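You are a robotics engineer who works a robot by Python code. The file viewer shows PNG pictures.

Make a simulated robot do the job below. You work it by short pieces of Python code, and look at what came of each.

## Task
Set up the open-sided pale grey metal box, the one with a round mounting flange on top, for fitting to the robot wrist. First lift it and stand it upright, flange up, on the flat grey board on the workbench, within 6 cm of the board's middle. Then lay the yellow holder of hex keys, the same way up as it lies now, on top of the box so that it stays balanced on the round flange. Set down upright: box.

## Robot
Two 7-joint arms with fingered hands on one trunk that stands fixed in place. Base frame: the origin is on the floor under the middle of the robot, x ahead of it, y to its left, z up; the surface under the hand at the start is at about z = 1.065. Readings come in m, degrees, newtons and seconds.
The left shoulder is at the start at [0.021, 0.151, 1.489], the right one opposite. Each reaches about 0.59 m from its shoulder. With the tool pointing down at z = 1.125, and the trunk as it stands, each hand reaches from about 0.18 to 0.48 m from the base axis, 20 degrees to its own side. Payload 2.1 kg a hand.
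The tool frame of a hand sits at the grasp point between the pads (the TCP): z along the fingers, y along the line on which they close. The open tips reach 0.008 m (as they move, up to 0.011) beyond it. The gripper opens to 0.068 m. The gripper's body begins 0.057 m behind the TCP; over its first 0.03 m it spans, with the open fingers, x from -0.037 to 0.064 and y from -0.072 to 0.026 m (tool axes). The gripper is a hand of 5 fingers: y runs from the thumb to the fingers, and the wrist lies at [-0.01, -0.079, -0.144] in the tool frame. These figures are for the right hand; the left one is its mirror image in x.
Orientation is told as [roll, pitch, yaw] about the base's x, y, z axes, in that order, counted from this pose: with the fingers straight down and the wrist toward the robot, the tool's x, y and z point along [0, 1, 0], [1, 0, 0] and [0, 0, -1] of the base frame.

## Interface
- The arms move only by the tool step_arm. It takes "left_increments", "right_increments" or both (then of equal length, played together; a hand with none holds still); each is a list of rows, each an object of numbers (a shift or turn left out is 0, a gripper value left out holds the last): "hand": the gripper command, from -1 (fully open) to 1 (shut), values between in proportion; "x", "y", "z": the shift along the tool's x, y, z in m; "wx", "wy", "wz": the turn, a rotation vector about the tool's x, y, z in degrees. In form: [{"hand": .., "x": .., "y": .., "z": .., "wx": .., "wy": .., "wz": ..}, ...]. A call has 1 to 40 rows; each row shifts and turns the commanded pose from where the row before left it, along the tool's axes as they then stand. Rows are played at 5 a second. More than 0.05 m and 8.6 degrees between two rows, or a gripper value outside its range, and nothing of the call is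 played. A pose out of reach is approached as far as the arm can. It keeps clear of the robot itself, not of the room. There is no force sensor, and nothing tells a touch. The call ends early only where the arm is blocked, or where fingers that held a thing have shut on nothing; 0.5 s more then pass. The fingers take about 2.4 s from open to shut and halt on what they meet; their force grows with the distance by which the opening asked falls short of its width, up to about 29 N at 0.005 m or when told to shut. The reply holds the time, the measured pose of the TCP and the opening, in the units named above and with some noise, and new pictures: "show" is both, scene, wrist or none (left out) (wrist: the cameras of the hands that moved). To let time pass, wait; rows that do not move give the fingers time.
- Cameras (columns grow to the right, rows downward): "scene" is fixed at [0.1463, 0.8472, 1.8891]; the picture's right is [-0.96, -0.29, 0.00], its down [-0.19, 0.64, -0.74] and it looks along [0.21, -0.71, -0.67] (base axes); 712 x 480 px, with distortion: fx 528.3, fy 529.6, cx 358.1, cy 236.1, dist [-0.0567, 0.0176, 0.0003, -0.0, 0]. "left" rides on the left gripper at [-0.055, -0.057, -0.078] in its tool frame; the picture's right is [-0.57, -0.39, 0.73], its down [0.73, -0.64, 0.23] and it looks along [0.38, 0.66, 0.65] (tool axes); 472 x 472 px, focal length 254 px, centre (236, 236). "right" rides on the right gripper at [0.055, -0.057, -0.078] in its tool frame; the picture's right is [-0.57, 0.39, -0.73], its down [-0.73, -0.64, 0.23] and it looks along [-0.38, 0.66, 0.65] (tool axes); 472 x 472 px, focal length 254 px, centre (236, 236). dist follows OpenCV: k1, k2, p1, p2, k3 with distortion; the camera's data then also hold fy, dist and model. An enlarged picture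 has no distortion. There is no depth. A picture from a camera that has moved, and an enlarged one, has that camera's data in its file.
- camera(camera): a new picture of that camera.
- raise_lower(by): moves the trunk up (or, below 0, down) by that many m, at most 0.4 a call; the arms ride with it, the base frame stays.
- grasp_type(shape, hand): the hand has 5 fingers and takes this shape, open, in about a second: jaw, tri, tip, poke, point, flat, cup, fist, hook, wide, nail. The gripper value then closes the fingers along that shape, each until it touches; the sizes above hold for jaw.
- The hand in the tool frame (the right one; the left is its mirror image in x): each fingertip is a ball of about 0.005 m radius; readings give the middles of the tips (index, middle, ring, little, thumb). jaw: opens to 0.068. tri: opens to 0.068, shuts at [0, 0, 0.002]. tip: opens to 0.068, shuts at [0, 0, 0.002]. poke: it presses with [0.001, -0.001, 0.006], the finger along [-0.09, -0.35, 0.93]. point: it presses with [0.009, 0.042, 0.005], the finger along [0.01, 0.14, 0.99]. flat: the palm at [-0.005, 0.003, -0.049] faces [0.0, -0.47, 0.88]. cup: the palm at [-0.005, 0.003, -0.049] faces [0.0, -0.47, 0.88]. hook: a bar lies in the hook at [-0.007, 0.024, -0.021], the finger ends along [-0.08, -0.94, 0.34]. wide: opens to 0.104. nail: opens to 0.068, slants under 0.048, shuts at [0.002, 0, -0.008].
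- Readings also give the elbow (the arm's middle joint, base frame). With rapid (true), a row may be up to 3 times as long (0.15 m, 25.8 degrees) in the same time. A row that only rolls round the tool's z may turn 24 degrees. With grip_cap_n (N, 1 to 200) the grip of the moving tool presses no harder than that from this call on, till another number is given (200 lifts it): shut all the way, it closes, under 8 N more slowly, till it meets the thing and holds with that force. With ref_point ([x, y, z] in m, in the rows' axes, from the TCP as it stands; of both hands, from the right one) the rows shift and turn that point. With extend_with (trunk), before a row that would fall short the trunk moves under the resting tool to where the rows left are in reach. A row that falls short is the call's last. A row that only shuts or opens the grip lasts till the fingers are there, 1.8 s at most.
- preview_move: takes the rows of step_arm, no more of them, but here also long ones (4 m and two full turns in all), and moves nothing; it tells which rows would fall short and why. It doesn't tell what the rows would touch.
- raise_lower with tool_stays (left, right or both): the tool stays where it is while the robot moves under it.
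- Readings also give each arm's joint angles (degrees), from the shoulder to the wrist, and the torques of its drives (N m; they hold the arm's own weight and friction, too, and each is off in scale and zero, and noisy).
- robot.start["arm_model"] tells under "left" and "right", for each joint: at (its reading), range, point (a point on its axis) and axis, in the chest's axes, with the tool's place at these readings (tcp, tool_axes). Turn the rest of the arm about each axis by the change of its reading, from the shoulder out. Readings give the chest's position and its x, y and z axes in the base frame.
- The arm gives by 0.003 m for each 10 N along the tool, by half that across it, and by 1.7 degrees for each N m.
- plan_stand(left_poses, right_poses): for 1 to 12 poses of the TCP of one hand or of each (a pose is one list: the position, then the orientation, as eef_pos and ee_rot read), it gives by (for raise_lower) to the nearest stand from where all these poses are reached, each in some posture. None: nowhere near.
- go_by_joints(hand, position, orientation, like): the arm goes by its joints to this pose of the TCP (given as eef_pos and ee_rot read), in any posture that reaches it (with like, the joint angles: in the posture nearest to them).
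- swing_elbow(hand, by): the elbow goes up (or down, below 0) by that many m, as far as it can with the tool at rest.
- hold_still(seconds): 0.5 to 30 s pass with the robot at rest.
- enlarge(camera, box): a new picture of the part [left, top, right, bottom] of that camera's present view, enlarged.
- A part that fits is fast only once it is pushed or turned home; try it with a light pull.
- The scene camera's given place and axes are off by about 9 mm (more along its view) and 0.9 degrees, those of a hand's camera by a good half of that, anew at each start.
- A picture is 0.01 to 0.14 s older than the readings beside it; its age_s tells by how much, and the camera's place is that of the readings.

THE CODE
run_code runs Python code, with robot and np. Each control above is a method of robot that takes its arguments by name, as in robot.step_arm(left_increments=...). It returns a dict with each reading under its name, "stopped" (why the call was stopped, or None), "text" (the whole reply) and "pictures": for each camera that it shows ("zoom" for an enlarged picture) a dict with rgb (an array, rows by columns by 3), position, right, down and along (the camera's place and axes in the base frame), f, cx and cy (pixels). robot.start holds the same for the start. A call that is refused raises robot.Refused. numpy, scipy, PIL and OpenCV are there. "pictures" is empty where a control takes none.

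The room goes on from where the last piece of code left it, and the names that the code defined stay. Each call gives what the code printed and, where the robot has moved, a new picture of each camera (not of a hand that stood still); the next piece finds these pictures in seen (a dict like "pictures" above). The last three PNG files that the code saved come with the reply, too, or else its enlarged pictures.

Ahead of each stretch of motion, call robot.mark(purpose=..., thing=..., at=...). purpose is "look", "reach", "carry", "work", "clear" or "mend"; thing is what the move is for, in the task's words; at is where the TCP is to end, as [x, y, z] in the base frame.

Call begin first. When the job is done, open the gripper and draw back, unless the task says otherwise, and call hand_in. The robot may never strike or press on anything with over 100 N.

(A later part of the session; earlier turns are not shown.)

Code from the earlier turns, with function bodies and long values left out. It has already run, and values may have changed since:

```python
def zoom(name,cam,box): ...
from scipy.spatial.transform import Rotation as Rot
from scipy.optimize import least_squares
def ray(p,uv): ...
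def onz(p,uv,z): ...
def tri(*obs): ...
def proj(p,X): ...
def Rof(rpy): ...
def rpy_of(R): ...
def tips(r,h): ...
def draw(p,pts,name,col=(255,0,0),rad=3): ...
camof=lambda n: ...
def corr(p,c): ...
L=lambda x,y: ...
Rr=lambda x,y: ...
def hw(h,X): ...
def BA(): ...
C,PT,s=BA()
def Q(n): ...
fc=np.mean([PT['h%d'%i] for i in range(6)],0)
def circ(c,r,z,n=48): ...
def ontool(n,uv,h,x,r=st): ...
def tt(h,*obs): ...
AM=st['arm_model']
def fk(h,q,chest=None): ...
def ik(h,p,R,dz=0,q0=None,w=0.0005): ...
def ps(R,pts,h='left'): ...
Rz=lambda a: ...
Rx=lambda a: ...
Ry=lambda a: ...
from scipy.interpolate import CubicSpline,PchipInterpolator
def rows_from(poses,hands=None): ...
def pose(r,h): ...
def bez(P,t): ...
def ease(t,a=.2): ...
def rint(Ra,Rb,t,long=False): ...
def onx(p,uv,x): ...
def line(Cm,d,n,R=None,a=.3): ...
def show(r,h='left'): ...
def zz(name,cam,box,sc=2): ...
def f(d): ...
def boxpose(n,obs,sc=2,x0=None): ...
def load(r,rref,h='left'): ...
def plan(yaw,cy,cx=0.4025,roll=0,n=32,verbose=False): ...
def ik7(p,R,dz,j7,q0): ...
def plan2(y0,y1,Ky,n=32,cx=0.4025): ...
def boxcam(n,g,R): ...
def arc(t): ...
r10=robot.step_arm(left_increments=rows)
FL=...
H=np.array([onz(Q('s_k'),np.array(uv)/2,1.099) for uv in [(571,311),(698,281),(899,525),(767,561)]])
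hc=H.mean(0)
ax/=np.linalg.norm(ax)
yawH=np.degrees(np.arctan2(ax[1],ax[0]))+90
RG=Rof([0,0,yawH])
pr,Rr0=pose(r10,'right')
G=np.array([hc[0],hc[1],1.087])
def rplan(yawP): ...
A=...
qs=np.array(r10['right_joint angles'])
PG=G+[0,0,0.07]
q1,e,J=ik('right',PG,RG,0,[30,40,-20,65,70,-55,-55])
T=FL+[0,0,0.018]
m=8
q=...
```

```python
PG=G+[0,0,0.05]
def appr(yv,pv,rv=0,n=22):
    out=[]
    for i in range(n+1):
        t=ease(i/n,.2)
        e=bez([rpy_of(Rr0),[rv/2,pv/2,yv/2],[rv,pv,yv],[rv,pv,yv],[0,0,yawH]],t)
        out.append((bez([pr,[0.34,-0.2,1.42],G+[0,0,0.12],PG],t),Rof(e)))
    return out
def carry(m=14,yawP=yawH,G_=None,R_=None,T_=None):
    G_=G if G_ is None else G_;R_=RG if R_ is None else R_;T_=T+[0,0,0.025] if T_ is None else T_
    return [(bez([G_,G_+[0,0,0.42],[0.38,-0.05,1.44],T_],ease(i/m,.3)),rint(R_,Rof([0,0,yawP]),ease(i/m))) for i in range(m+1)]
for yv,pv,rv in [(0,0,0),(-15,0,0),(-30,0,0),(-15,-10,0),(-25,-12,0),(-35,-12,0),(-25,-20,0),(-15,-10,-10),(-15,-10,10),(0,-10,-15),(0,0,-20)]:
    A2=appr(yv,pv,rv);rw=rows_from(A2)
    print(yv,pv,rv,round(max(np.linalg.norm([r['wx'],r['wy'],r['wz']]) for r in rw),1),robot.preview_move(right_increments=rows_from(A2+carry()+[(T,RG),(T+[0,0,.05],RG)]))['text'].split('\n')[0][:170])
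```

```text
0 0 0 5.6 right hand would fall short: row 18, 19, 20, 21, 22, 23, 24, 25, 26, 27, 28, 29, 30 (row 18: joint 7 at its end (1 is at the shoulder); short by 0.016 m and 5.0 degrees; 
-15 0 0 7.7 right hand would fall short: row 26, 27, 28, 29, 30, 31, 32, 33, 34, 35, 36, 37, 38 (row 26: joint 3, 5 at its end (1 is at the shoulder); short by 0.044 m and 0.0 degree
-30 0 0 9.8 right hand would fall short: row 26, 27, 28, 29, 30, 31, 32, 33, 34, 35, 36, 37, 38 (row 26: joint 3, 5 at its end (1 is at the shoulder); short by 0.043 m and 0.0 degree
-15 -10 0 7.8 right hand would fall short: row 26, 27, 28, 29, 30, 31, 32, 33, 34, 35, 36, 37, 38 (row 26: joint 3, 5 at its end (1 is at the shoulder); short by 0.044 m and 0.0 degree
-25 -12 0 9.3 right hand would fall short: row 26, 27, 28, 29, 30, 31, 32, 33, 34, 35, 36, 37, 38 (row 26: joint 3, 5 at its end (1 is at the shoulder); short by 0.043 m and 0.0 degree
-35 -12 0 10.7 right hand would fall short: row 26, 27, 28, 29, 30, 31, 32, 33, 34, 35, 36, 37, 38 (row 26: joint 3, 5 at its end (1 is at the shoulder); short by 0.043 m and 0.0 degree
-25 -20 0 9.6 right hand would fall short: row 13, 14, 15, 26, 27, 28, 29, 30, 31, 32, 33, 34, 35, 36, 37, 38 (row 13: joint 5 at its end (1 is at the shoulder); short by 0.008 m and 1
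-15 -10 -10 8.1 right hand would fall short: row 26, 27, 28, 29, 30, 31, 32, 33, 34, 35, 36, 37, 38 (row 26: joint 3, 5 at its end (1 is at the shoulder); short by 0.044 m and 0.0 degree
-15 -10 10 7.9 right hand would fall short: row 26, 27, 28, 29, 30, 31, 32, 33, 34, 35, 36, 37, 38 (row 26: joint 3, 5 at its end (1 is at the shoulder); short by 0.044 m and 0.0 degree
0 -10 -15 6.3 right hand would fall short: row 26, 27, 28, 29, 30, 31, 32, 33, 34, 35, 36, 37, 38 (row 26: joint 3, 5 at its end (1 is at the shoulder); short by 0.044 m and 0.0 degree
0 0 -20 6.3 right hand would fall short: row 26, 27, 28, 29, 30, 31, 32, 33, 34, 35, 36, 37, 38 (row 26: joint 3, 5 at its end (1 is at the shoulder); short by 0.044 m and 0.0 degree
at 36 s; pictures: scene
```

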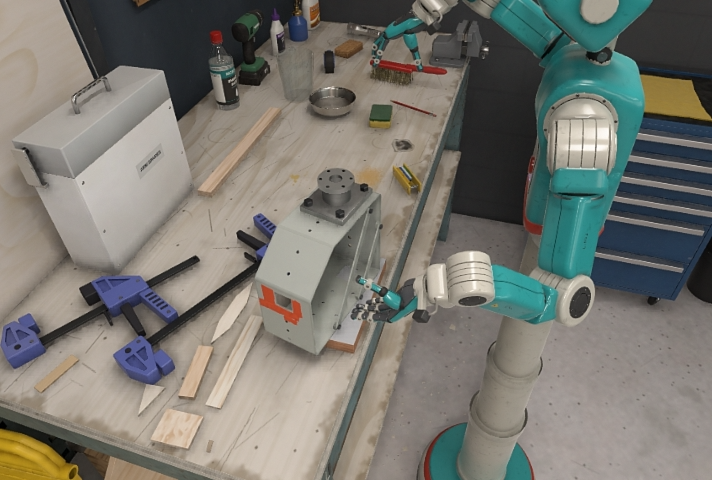

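```python
def carry(m,yv,yP,G_=None,e0=None,T_=None,bul=(0,0)):
    G_=G if G_ is None else G_;T_=T+[0,0,0.025] if T_ is None else T_;y0=yawH if e0 is None else e0
    out=[]
    for i in range(m+1):
        t=ease(i/m,.3)**1.25
        p=bez([G_,G_+[bul[0],bul[1],0.42],[0.38,-0.05,1.44],T_],t)
        y=float(PchipInterpolator([0,.02,.2,1],[y0,y0,yv,yP])(t))
        out.append((p,Rof([0,0,y])))
    return out
A2=appr(-12,-8,-6,n=12)
for yv,yP,bul in [(0,0,(0,0)),(0,15,(0,0)),(10,10,(0,0)),(10,10,(0.03,0.08)),(15,15,(0.05,0.12)),(5,5,(0.03,0.08)),(0,10,(0.03,0.08)),(-10,10,(0,0)),(20,20,(0.08,0.15))]:
    B=carry(25,yv,yP,bul=bul);rw=rows_from(B);RP=B[-1][1]
    print(yv,yP,bul,round(max(np.linalg.norm([r['wx'],r['wy'],r['wz']]) for r in rw),1),robot.preview_move(right_increments=rows_from(A2+B+[(T,RP),(T+[0,0,.05],RP)]))['text'].split('\n')[0][:170])
```

```text
0 0 (0, 0) 12.4 right hand would fall short: row 19, 20, 21, 22, 23, 24, 25, 26, 27, 28, 40 (row 19: joint 3, 5 at its end (1 is at the shoulder); short by 0.012 m and 3.0 degrees; the l
0 15 (0, 0) 12.4 right hand would fall short: row 19, 20, 21, 22, 23, 24, 25, 26, 27, 28 (row 19: joint 3, 5 at its end (1 is at the shoulder); short by 0.012 m and 3.0 degrees; another p
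10 10 (0, 0) 9.1 right hand would fall short: row 19, 20, 21, 22, 23, 24, 25, 26, 27, 28, 29, 30, 31 (row 19: joint 3, 5 at its end (1 is at the shoulder); short by 0.013 m and 2.0 degree
10 10 (0.03, 0.08) 9.1 right hand would fall short: row 19, 20, 21, 22, 23, 24, 25, 26, 27, 28 (row 19: joint 3, 5 at its end (1 is at the shoulder); short by 0.012 m and 2.0 degrees; another p
15 15 (0.05, 0.12) 7.5 right hand would fall short: row 19, 20, 21, 22, 23, 24, 25, 26, 27, 28, 29, 30 (row 19: joint 3, 5 at its end (1 is at the shoulder); short by 0.012 m and 2.0 degrees; a
5 5 (0.03, 0.08) 10.7 right hand would fall short: row 19, 20, 21, 22, 23, 24, 25, 26 (row 19: joint 3, 5 at its end (1 is at the shoulder); short by 0.011 m and 2.0 degrees; another posture o
0 10 (0.03, 0.08) 12.4 right hand would fall short: row 19, 20, 21, 22, 23, 24 (row 19: joint 3, 5 at its end (1 is at the shoulder); short by 0.011 m and 2.0 degrees; another posture of the ar
-10 10 (0, 0) 15.6 right hand would fall short: row 19, 20, 21, 22 (row 19: joint 3, 5 at its end (1 is at the shoulder); short by 0.009 m and 2.0 degrees; another posture of the arm reache
20 20 (0.08, 0.15) 5.9 right hand would fall short: row 19, 20, 21, 22, 23, 24, 25, 26, 27, 28, 29, 30, 31 (row 19: joint 3, 5 at its end (1 is at the shoulder); short by 0.013 m and 1.0 degree
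at 36 s; pictures: scene
```

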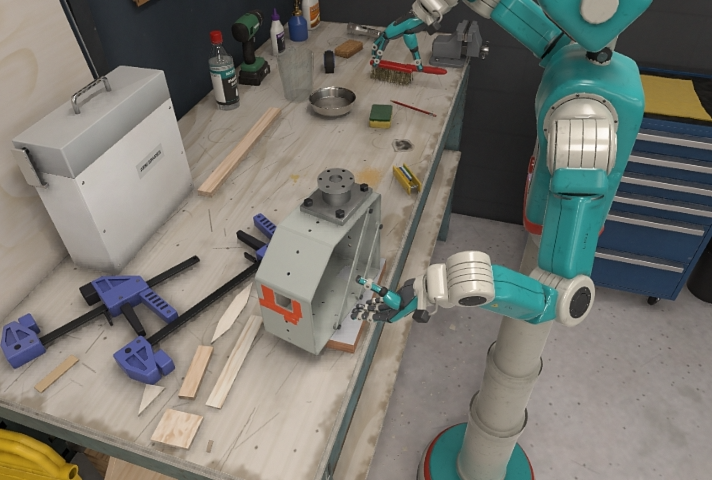

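```python
def carry(m,rv,pv,yv,yP,G_=None,e0=None,T_=None,bul=(0,0),tv=.17):
    G_=G if G_ is None else G_;T_=T+[0,0,0.025] if T_ is None else T_;e0=[0,0,yawH] if e0 is None else e0
    out=[]
    for i in range(m+1):
        t=ease(i/m,.3)**1.3
        p=bez([G_,G_+[bul[0],bul[1],0.42],[0.38,-0.05,1.44],T_],t)
        e=PchipInterpolator(np.sqrt([0,.01,tv,.8,1]),[e0,e0,[rv,pv,yv],[0,0,yP],[0,0,yP]])(np.sqrt(t))
        out.append((p,Rof(e)))
    return out
for a in [(-10,0,15,15),(-20,0,15,15),(-10,-10,15,15),(0,-15,15,15),(-10,-20,15,15),(-20,-15,20,20),(-10,-10,5,15),(-15,-15,10,15)]:
  for bul in [(0,0),(0.05,0.1)]:
    B=carry(25,*a,bul=bul);rw=rows_from(B);RP=B[-1][1]
    print(a,bul,round(max(np.linalg.norm([r['wx'],r['wy'],r['wz']]) for r in rw),1),robot.preview_move(right_increments=rows_from(A2+B+[(T,RP),(T+[0,0,.04],RP)]))['text'].split('\n')[0][:150])
```

```text
(-10, 0, 15, 15) (0, 0) 6.9 every row is in reach
(-10, 0, 15, 15) (0.05, 0.1) 6.9 every row is in reach
(-20, 0, 15, 15) (0, 0) 8.4 every row is in reach
(-20, 0, 15, 15) (0.05, 0.1) 8.4 every row is in reach
(-10, -10, 15, 15) (0, 0) 7.6 every row is in reach
(-10, -10, 15, 15) (0.05, 0.1) 7.6 every row is in reach
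(0, -15, 15, 15) (0, 0) 7.6 every row is in reach
(0, -15, 15, 15) (0.05, 0.1) 7.6 every row is in reach
(-10, -20, 15, 15) (0, 0) 9.2 every row is in reach
(-10, -20, 15, 15) (0.05, 0.1) 9.2 every row is in reach
(-20, -15, 20, 20) (0, 0) 8.9 every row is in reach
(-20, -15, 20, 20) (0.05, 0.1) 8.9 every row is in reach
(-10, -10, 5, 15) (0, 0) 10.1 every row is in reach
(-10, -10, 5, 15) (0.05, 0.1) 10.1 every row is in reach
(-15, -15, 10, 15) (0, 0) 10.1 every row is in reach
(-15, -15, 10, 15) (0.05, 0.1) 10.1 every row is in reach
at 36 s; pictures: scene
```

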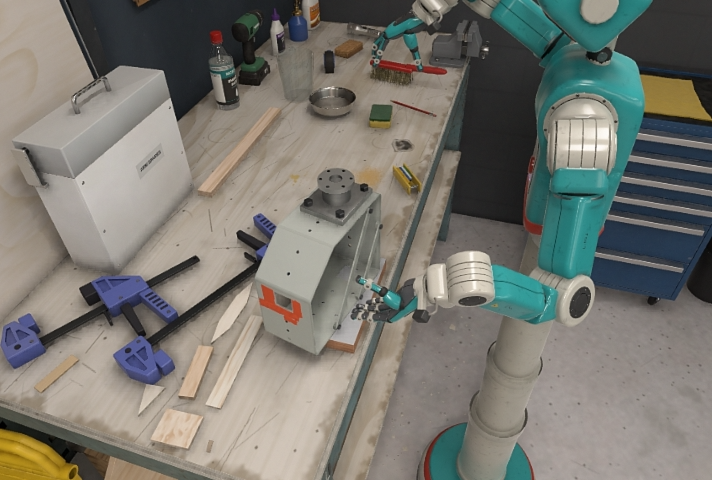

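```python
G=np.array([hc[0],hc[1],1.087])+0.002*ax;PG=G+[0,0,0.045]
A2=appr(-3,-9,-15,n=20);rw=rows_from(A2,[-1+0.3*min(1,(i+1)/12) for i in range(20)])
t=robot.preview_move(right_increments=rows_from(A2+[(G,RG)]))['text'].split('\n')[0];print(t)
assert t.startswith('every')
robot.mark(purpose='reach',thing='yellow holder of hex keys',at=[float(v) for v in G])
r11=robot.step_arm(right_increments=rw);CR=A2[-1];show(r11,'right')
zz('s_l','scene',[360,120,450,210]);zz('r_l','right',[60,170,320,430])
```

```text
every row is in reach
stopped None t 41.1
eef_pos [0.3576, -0.2738, 1.1322]
ee_rot [0.2, -0.1, 38.1]
finger_gap 0.0578
fingertips [[0.0041, 0.034, 0.0023], [-0.0068, 0.0323, 0.0034], [-0.0179, 0.0339, 0.0003], [-0.028, 0.0342, -0.0105], [0.0002, -0.0337, 0.002]]
joint angles [78.9, 45.4, -147.5, 57.4, -148.9, -25.8, -116.2]
joint torques [5.07, 1.01, 0.7, -0.84, 0.05, -0.02, 0.05]
elbow [0.1756, -0.2973, 1.4369]
chest [0.0053, 0.0007, 1.4882]
at 41 s; pictures: scene, right, s_l.png, r_l.png
```

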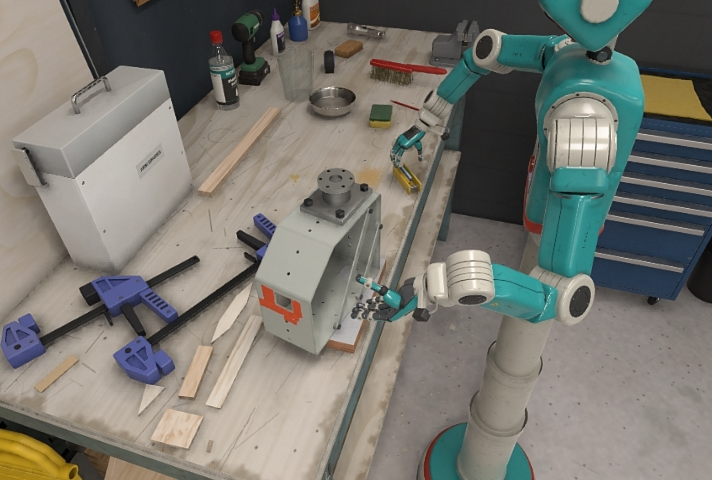

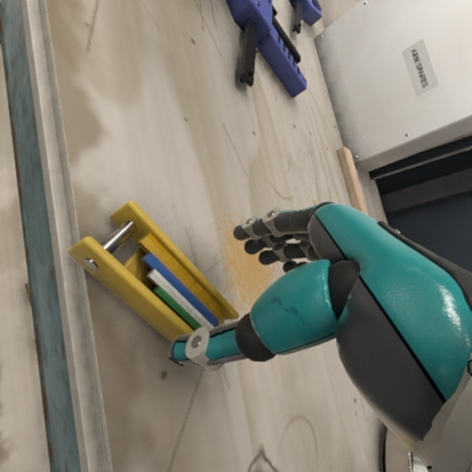

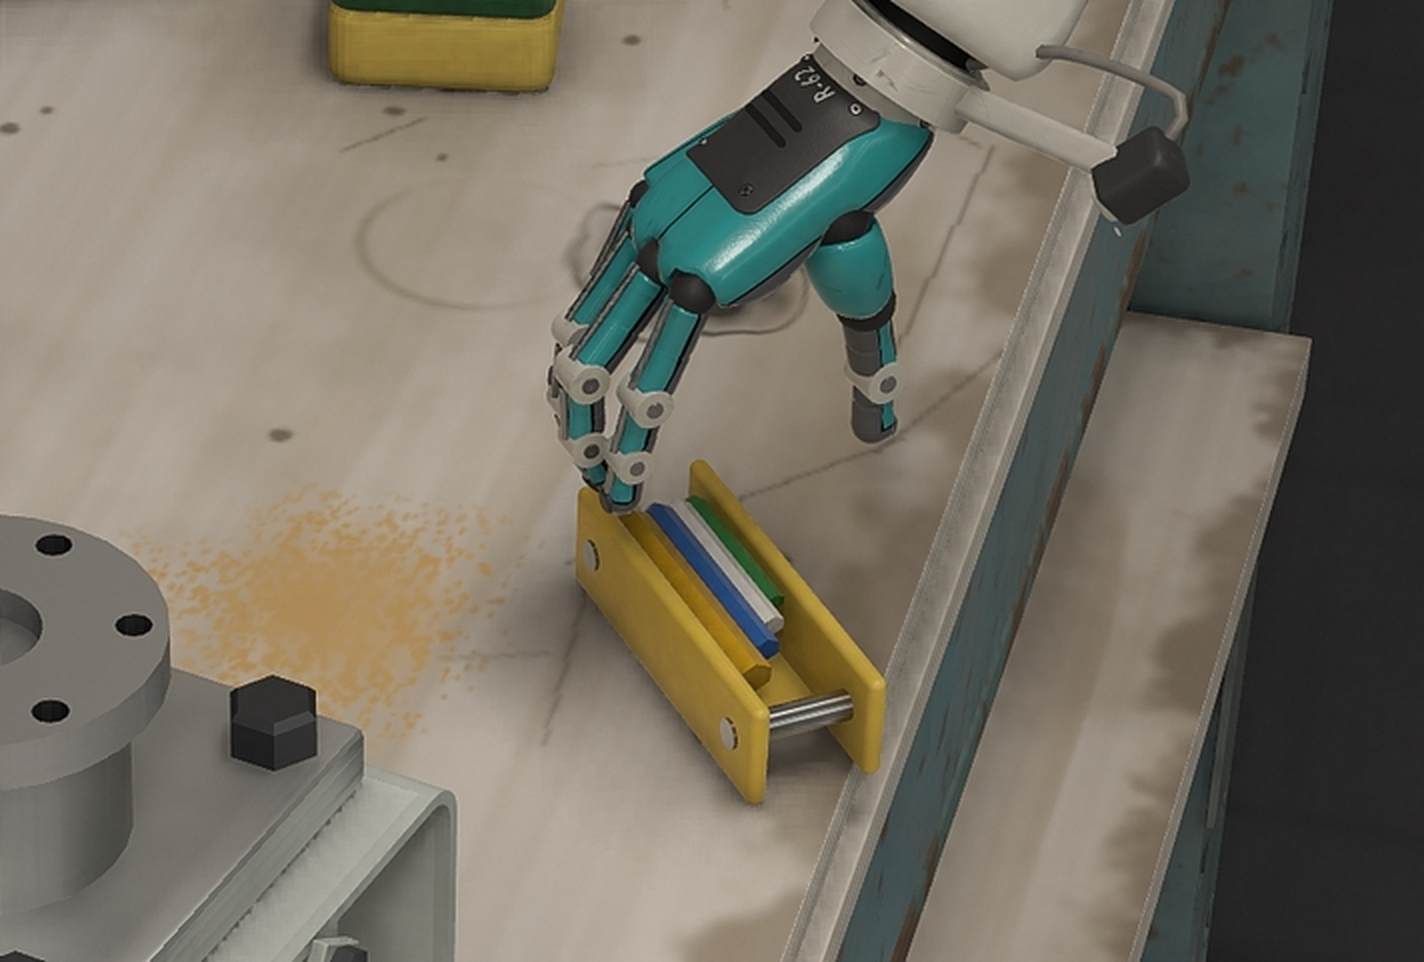

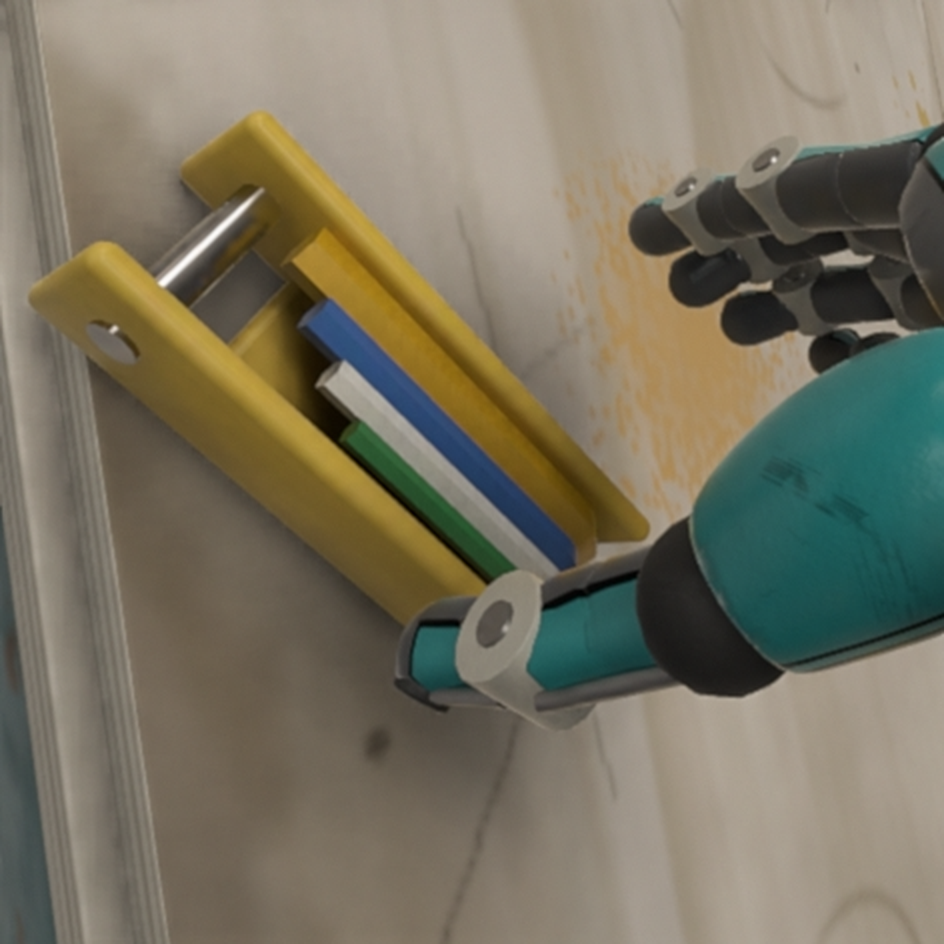

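```python
pm,Rm=pose(r11,'right')
prs={'nearL top':((757,711),(259,120)),'nearR top':((878,682),(103,251)),'farL top':((585,492),(643,532)),'nearL bot':((753,797),(188,168)),'nearR bot':((872,766),(37,297)),'pip':((654,410),(766,160)),'dip':((637,469),(685,188)),'th':((888,385),(494,623))}
W={}
for k_,(a,b) in prs.items():
    X,e=tri((Q('s_l'),np.array(a)/2),(Q('r_l'),np.array(b)/2));W[k_]=X;print(k_,X,e,Rm.T@(X-pm))
HK={'nearL top':H[3],'nearR top':H[2],'farL top':H[0],'nearL bot':np.array([0.3367,-0.221,1.0718]),'nearR bot':np.array([0.3131,-0.2409,1.0718])}
def f(x):
    d=x[:3];q=Q('r_l');q['position']=q['position']+d;r=[]
    sh=x[3]*ray(Q('s_l'),(365,310))[1]
    for k_,X in HK.items():r+=list(proj(q,X+sh)-np.array(prs[k_][1])/2)
    for k_,X in zip(['pip','dip','th'],x[4:].reshape(3,3)):
        Wd=pm+d+Rm@X;r+=list(proj(Q('s_l'),Wd)-np.array(prs[k_][0])/2)+list(proj(q,Wd)-np.array(prs[k_][1])/2)+[(X[0]-PT[k_][0])/.0005]
    return r+[x[3]/.003]
s=least_squares(f,np.concatenate([np.zeros(4),PT['pip'],PT['dip'],PT['th']]),x_scale=.01);dR=s.x[:3];print(s.x[:4],np.abs(s.fun).max(),'true tcp',pm+dR,'to go',G-pm-dR)
```

```text
nearL top [ 0.3393 -0.2245  1.0968] [0.0008, 0.0008] [0.05   0.016  0.0356]
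nearR top [ 0.3149 -0.2428  1.0979] [0.0018, 0.0018] [ 0.0506 -0.0145  0.0345]
farL top [ 0.4    -0.3012  1.0977] [0.0002, 0.0002] [-0.0479  0.0164  0.0344]
nearL bot [ 0.3391 -0.2244  1.0715] [0.001, 0.001] [0.0501 0.0158 0.061 ]
nearR bot [ 0.3146 -0.2436  1.0722] [0.0016, 0.0016] [ 0.0501 -0.0153  0.0602]
pip [ 0.3722 -0.2487  1.1593] [0.0004, 0.0004] [ 0.0108  0.027  -0.0271]
dip [ 0.3756 -0.2479  1.1431] [0.0, 0.0] [ 0.0094  0.0302 -0.0108]
th [ 0.3245 -0.2885  1.151 ] [0.0005, 0.0005] [ 0.009  -0.0351 -0.0188]
[-0.0046  0.0025  0.0048 -0.0005] 3.4142410539541785 true tcp [ 0.353  -0.2713  1.137 ] to go [ 0.0045 -0.0003 -0.05  ]
at 41 s; pictures: none, as the robot has not moved
```

```python
P=line(CR,[0.004,-0.0005,-0.049],6)
t=robot.preview_move(right_increments=rows_from(P))['text'].split('\n')[0];print(t);assert t.startswith('every')
r12=robot.step_arm(right_increments=rows_from(P)+[{'hand':1},{'hand':1}],grip_cap_n=15);CR=P[-1];show(r12,'right')
zz('s_m','scene',[360,120,450,210]);zz('r_m','right',[40,90,360,410])
```

```text
every row is in reach
stopped None t 45.1
eef_pos [0.3598, -0.2713, 1.082]
ee_rot [0.2, 0.0, 38.1]
finger_gap 0.0273
fingertips [[0.003, 0.0184, 0.0027], [-0.0083, 0.0189, 0.0034], [-0.0187, 0.019, -0.0006], [-0.0278, 0.0229, -0.0078], [-0.0003, -0.0229, 0.0019]]
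joint angles [55.0, 30.4, -143.6, 18.3, -145.0, -41.4, -109.6]
joint torques [5.05, 1.73, 0.39, -1.22, 0.18, -0.07, 0.08]
elbow [0.1704, -0.2489, 1.3592]
chest [0.0054, 0.0011, 1.4882]
at 45 s; pictures: scene, right, s_m.png, r_m.png
```

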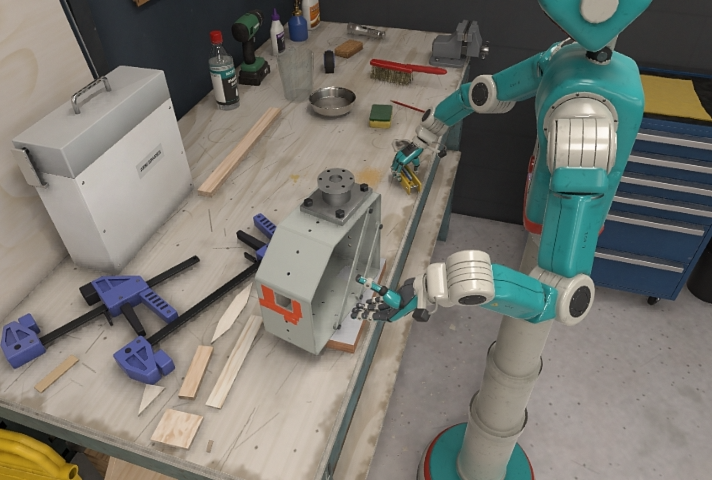

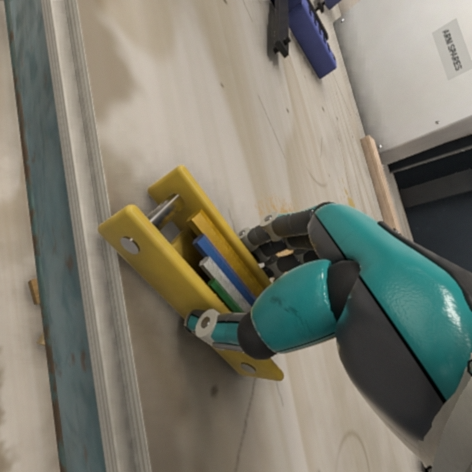

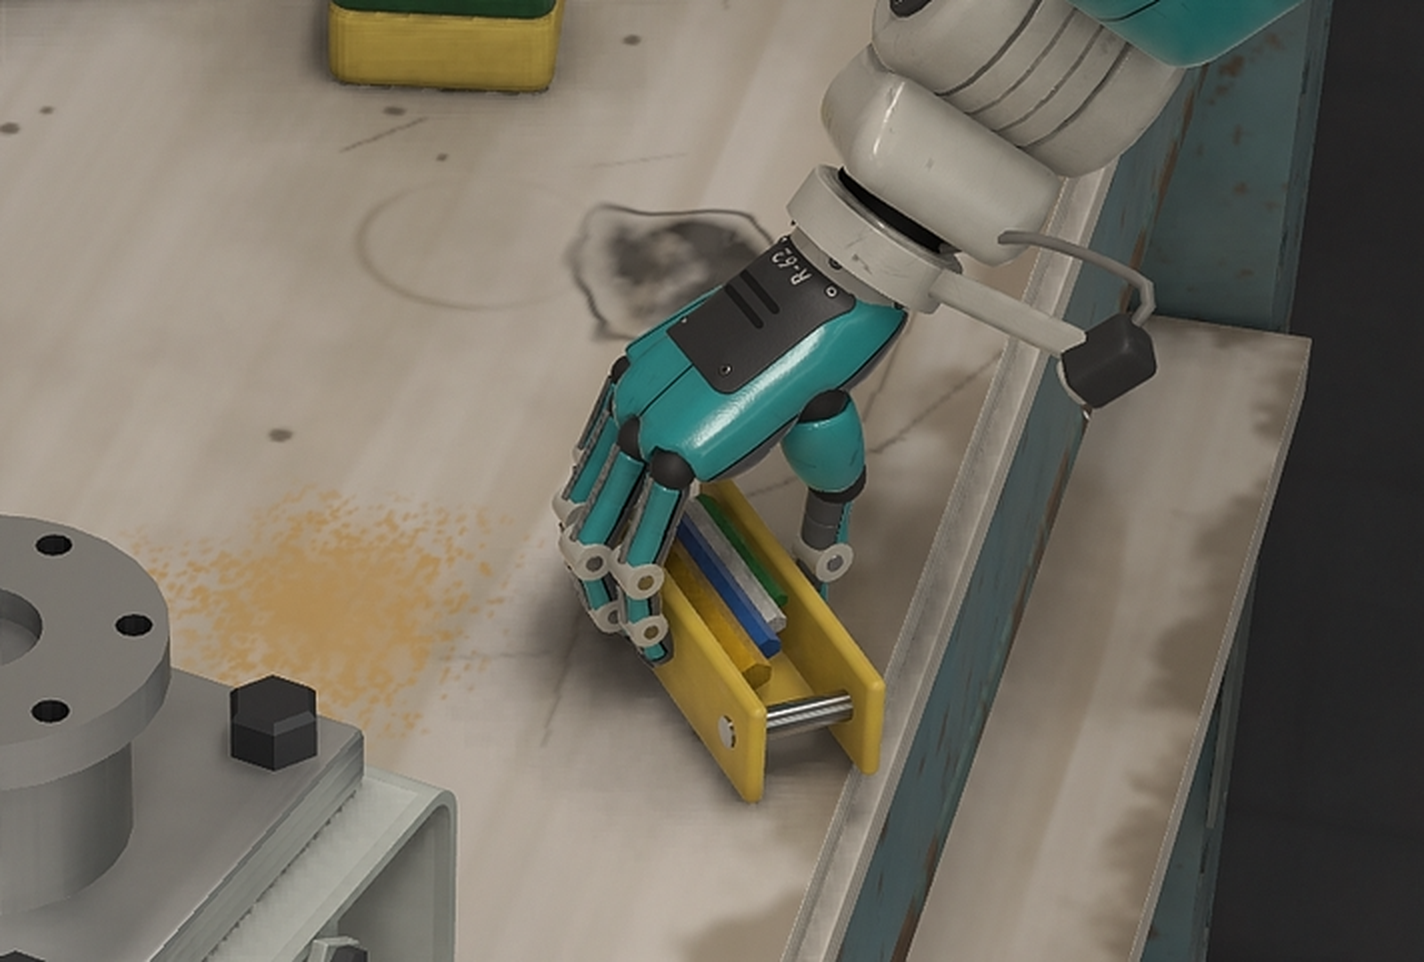

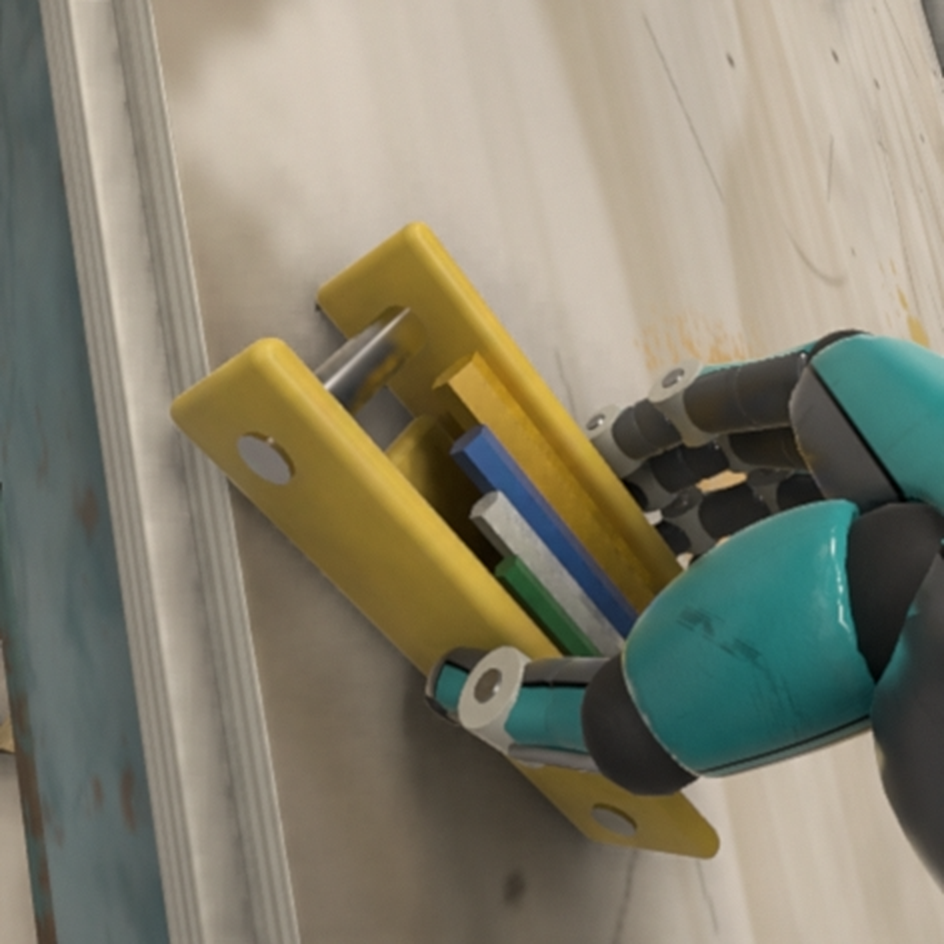

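```python
T=FL+[0,0,0.016]
B=carry(28,-10,-8,15,18,G_=CR[0],e0=list(rpy_of(CR[1])),T_=T+[0,0,0.022],bul=(0.01,0.03));rw=rows_from(B);RP=B[-1][1]
print(max(np.linalg.norm([r['wx'],r['wy'],r['wz']]) for r in rw),max(np.linalg.norm([r['x'],r['y'],r['z']]) for r in rw),min(p[2] for p,R in B if p[1]>-0.03))
t=robot.preview_move(right_increments=rows_from(B+[(T,RP),(T+[0,0,.04],RP)]))['text'].split('\n')[0];print(t);assert t.startswith('every')
robot.mark(purpose='carry',thing='yellow holder of hex keys',at=[float(v) for v in T])
r13=robot.step_arm(right_increments=rw);CR=B[-1];show(r13,'right')
zz('s_n','scene',[285,120,385,220]);zz('r_n','right',[40,90,360,410])
```

```text
6.794478137296491 0.037965480373623614 1.3942
every row is in reach
stopped None t 51.8
eef_pos [0.4012, 0.139, 1.395]
ee_rot [0.2, -0.3, 18.2]
finger_gap 0.0264
fingertips [[0.003, 0.0184, 0.0027], [-0.007, 0.0189, 0.0018], [-0.0187, 0.019, -0.0006], [-0.0278, 0.0229, -0.0078], [-0.0003, -0.0229, 0.0019]]
joint angles [101.1, -13.4, -92.4, 54.0, -108.0, 68.5, -125.4]
joint torques [6.76, 0.87, 2.07, -0.56, -0.16, -0.14, 0.02]
elbow [0.224, -0.0749, 1.5258]
chest [0.0068, 0.0021, 1.4884]
at 52 s; pictures: scene, right, s_n.png, r_n.png
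```

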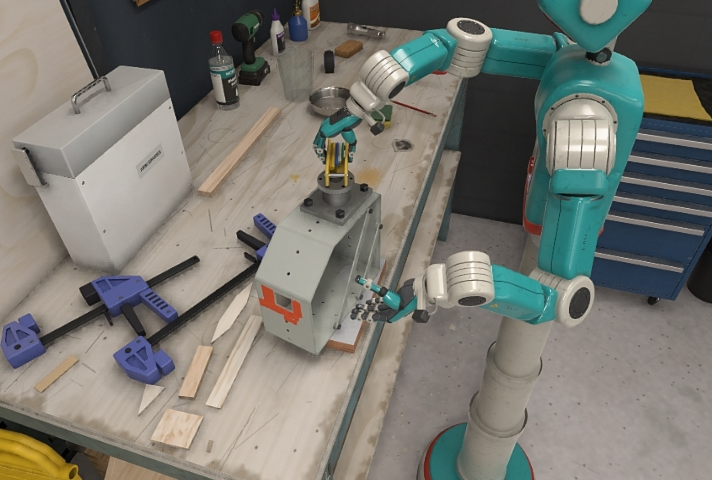

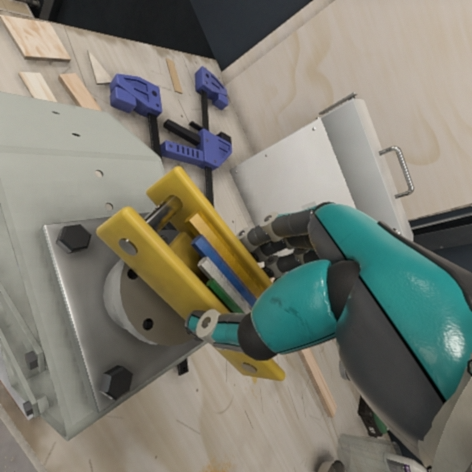

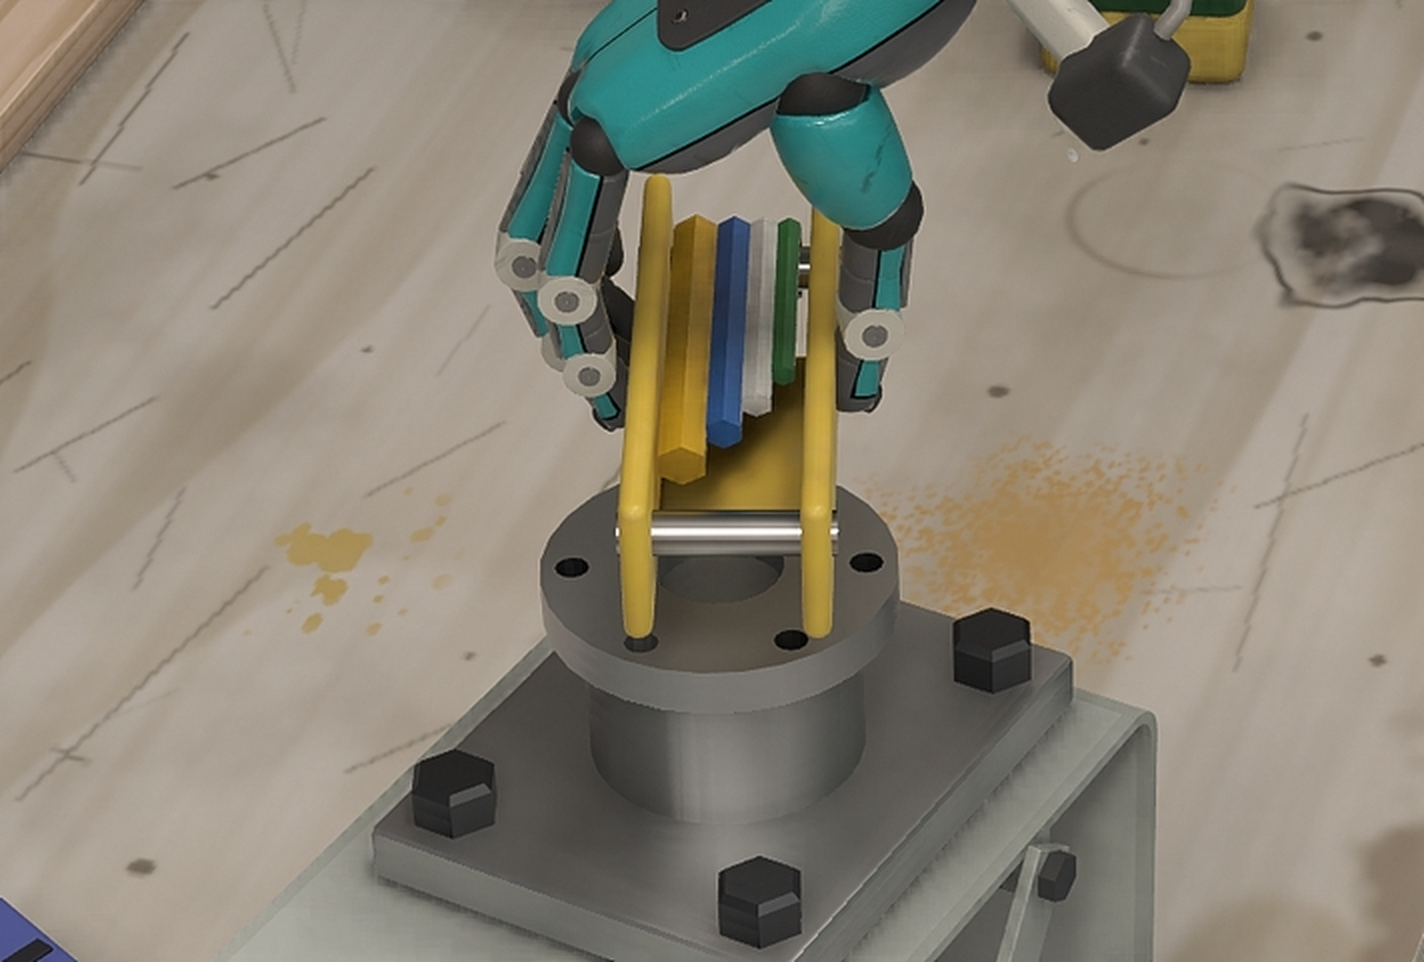

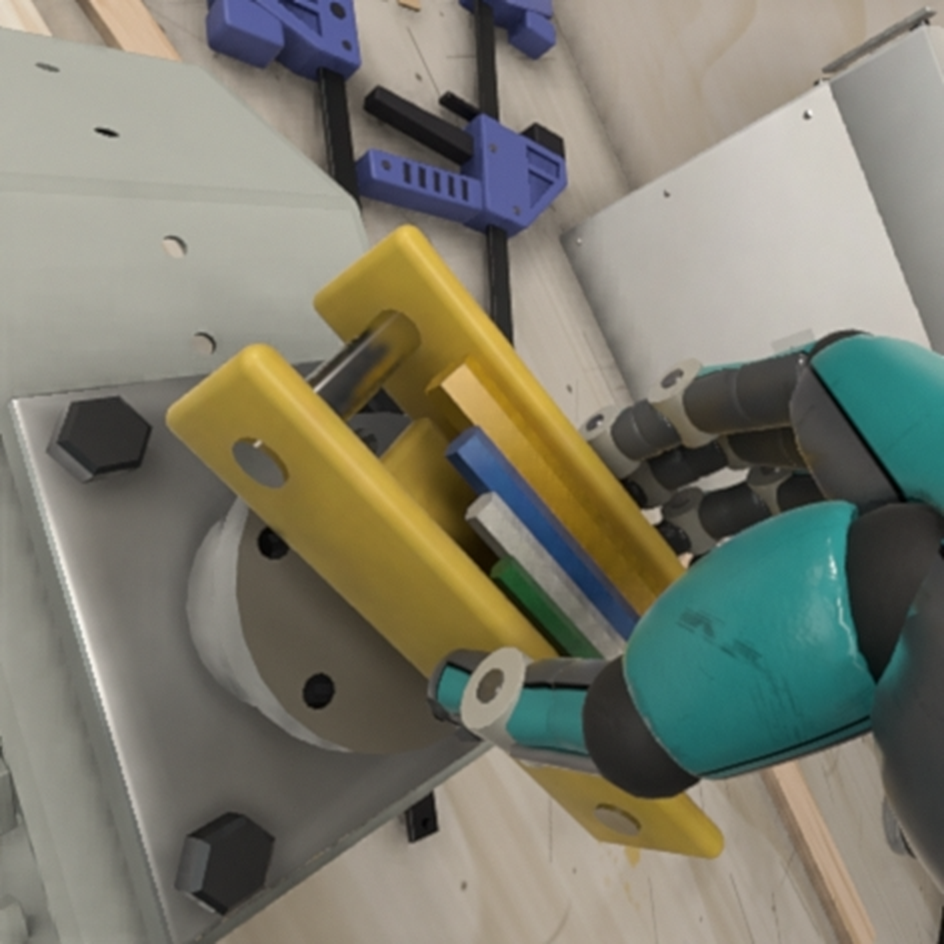

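```python
Rbx=Rz(-12.46);bw=lambda k_:FL+Rbx@(PT[k_]-fc)
ob={'h1':(273,543),'h2':(319,691),'hole1':(204,343),'hole2':(175,246),'hole3':(106,132),'hole4':(47,67),'pl_nl':(14,403)}
def cq(x):
    q=Q('r_n');q['position']=q['position']+x[:3];Rc=Rot.from_rotvec(x[3:]).as_matrix()
    for a in('right','down','along'):q[a]=Rc@q[a]
    return q
s=least_squares(lambda x:np.concatenate([proj(cq(x),bw(k_))-np.array(uv)/2 for k_,uv in ob.items()]+[x[3:]/.005]),np.zeros(6),x_scale=.01);print(s.x,np.abs(s.fun).max());q=cq(s.x)
pm,Rm=pose(r13,'right')
W={}
for k_,(a,b) in {'nLt':((636,511),(406,235)),'nRt':((818,512),(253,355)),'nLb':((638,631),(321,300)),'nRb':((818,631),(174,416))}.items():
    W[k_],e=tri((Q('s_n'),np.array(a)/2),(q,np.array(b)/2));print(k_,W[k_],e)
Lh,Wh,Hh=.0502,.0155,.013
mod={'nLt':[Lh,Wh,-Hh],'nRt':[Lh,-Wh,-Hh],'nLb':[Lh,Wh,Hh],'nRb':[Lh,-Wh,Hh],'fLt':[-Lh,Wh,-Hh],'fRt':[-Lh,-Wh,-Hh],'fRb':[-Lh,-Wh,Hh]}
ob2=[('nLt',Q('s_n'),(636,511)),('nRt',Q('s_n'),(818,512)),('nLb',Q('s_n'),(638,625)),('nRb',Q('s_n'),(818,625)),('fLt',Q('s_n'),(657,186)),('nLt',q,(406,237)),('nRt',q,(255,358)),('nLb',q,(324,300)),('nRb',q,(178,416)),('fRt',q,(712,846)),('fRb',q,(598,832))]
def f(x):
    R=Rot.from_rotvec(x[3:6]).as_matrix()@Rm
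    return np.concatenate([proj(c,x[:3]+R@(np.array(mod[k_])*x[6:]))-np.array(uv)/2 for k_,c,uv in ob2])
s=least_squares(f,np.r_[pm,0,0,0,1,1,1],x_scale=.01);print(s.x[:3],np.degrees(s.x[3:6]),s.x[6:]*[Lh,Wh,Hh],np.abs(s.fun).max());HC=s.x[:3]
gap=HC[2]-s.x[8]*Hh-.002-FL[2];print('gap',gap,'offset',Rm.T@(HC-FL))
```

```text
[-0.0022 -0.0008  0.0002 -0.0018  0.0017 -0.0026] 0.9038574882007708
nLt [0.3981 0.1916 1.4036] [0.0002, 0.0002]
nRt [0.3687 0.1832 1.4034] [0.0002, 0.0002]
nLb [0.3992 0.191  1.3779] [0.0, 0.0]
nRb [0.3694 0.1823 1.3778] [0.0001, 0.0001]
[0.3982 0.1388 1.3923] [-1.5663 -0.3873 -1.6536] [0.0501 0.0155 0.0121] 1.5859679876534187
gap 0.021927305381816975 offset [ 0.0006 -0.0044 -0.0361]
at 52 s; pictures: none, as the robot has not moved
```

```python
d=FL+0.003*Rm[:,0]-HC;d[2]=-0.0222
P=line(CR,d,7,Rx(1.3)@Ry(0.5)@CR[1],a=.45)
r14=robot.step_arm(right_increments=rows_from(P));CR=P[-1];show(r14,'right')
zz('s_o','scene',[285,120,385,220]);zz('r_o','right',[40,90,360,410])
```

```text
stopped None t 53.5
eef_pos [0.4048, 0.1414, 1.3729]
ee_rot [1.6, 0.1, 18.2]
finger_gap 0.0264
fingertips [[0.003, 0.0184, 0.0027], [-0.007, 0.0189, 0.0018], [-0.0187, 0.019, -0.0006], [-0.0278, 0.0229, -0.0078], [-0.0003, -0.0229, 0.0019]]
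joint angles [97.7, -14.1, -93.9, 52.2, -109.2, 65.1, -125.1]
joint torques [5.87, 0.39, 2.02, -0.2, -0.08, -0.21, 0.0]
elbow [0.2246, -0.0724, 1.5132]
chest [0.0067, 0.0021, 1.4885]
at 53 s; pictures: scene, right, s_o.png, r_o.png
```

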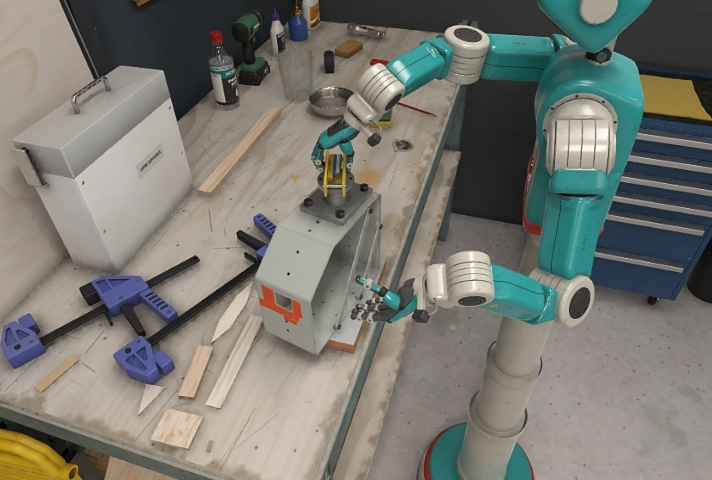

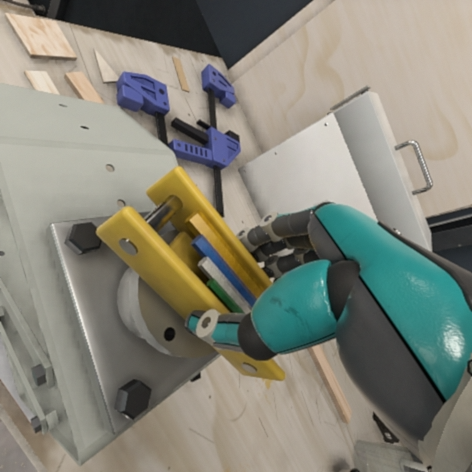

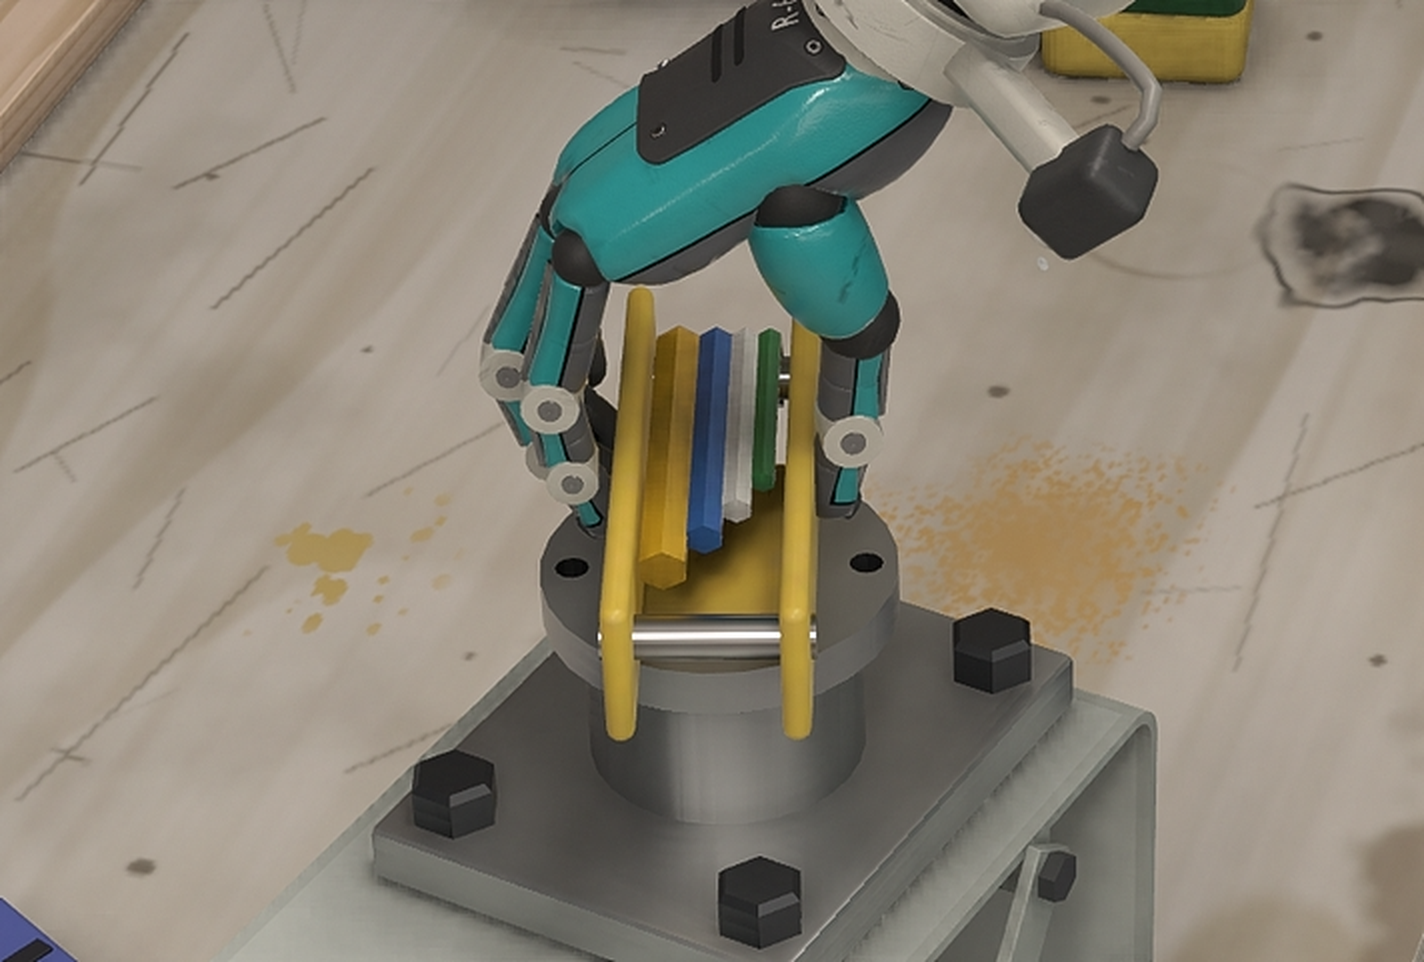

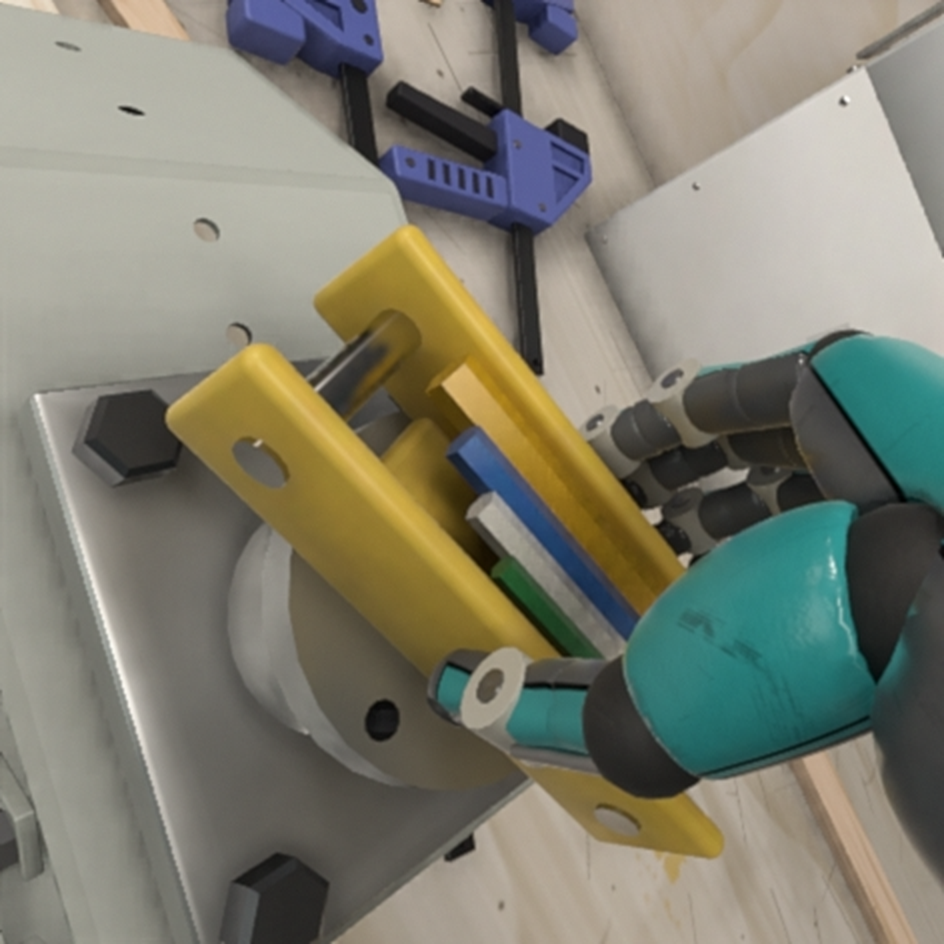

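```python
ob={'h2':(382,720),'hole1':(239,335),'hole2':(206,229),'hole3':(131,110),'hole4':(68,46),'pl_nl':(37,398)}
def cq(x):
    q=Q('r_o');q['position']=q['position']+x[:3];Rc=Rot.from_rotvec(x[3:]).as_matrix()
    for a in('right','down','along'):q[a]=Rc@q[a]
    return q
s=least_squares(lambda x:np.concatenate([proj(cq(x),bw(k_))-np.array(uv)/2 for k_,uv in ob.items()]+[x[3:]/.005]),np.zeros(6),x_scale=.01);print(s.x,np.abs(s.fun).max());q=cq(s.x)
for k_,(a,b) in {'nLt':((617,615),(406,235)),'nRt':((796,615),(253,355)),'nLb':((620,733),(321,300)),'nRb':((797,733),(174,416))}.items():
    print(k_,*tri((Q('s_o'),np.array(a)/2),(q,np.array(b)/2)))
print('lower edge on flange plane',onz(q,(150,280),FL[2]),onz(q,(205,330),FL[2]))
a=CR[0];n=14
PO=[(bez([a,a+[-0.003,-0.003,0.085],a+[-0.02,-0.03,0.09],a+[-0.08,-0.24,0.08]],ease(i/n,.35)),rint(CR[1],Rof([0,0,8]),ease(max(0,i-4)/(n-4),.35))) for i in range(n+1)]
print(robot.preview_move(right_increments=rows_from(PO))['text'].split('\n')[0]);print(np.array([CR[1].T@(p-a) for p,R in PO[:8]]))
```

```text
[-0.0021 -0.0009  0.0011 -0.0028  0.0017 -0.0026] 0.8511260700706487
nLt [0.4017 0.194  1.383 ] [0.0001, 0.0001]
nRt [0.3723 0.1856 1.383 ] [0.0001, 0.0001]
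nLb [0.4025 0.1939 1.3574] [0.0001, 0.0001]
nRb [0.3727 0.1853 1.3572] [0.0003, 0.0003]
lower edge on flange plane [0.3783 0.1593 1.3562] [0.386  0.1363 1.3562]
every row is in reach
[[ 0.      0.      0.    ]
 [-0.     -0.0001 -0.0028]
 [-0.0001 -0.0007 -0.011 ]
 [-0.0007 -0.0019 -0.0234]
 [-0.0027 -0.0045 -0.0385]
 [-0.0078 -0.0098 -0.0542]
 [-0.0175 -0.0185 -0.0672]
 [-0.0327 -0.0309 -0.0764]]
at 53 s; pictures: scene
```

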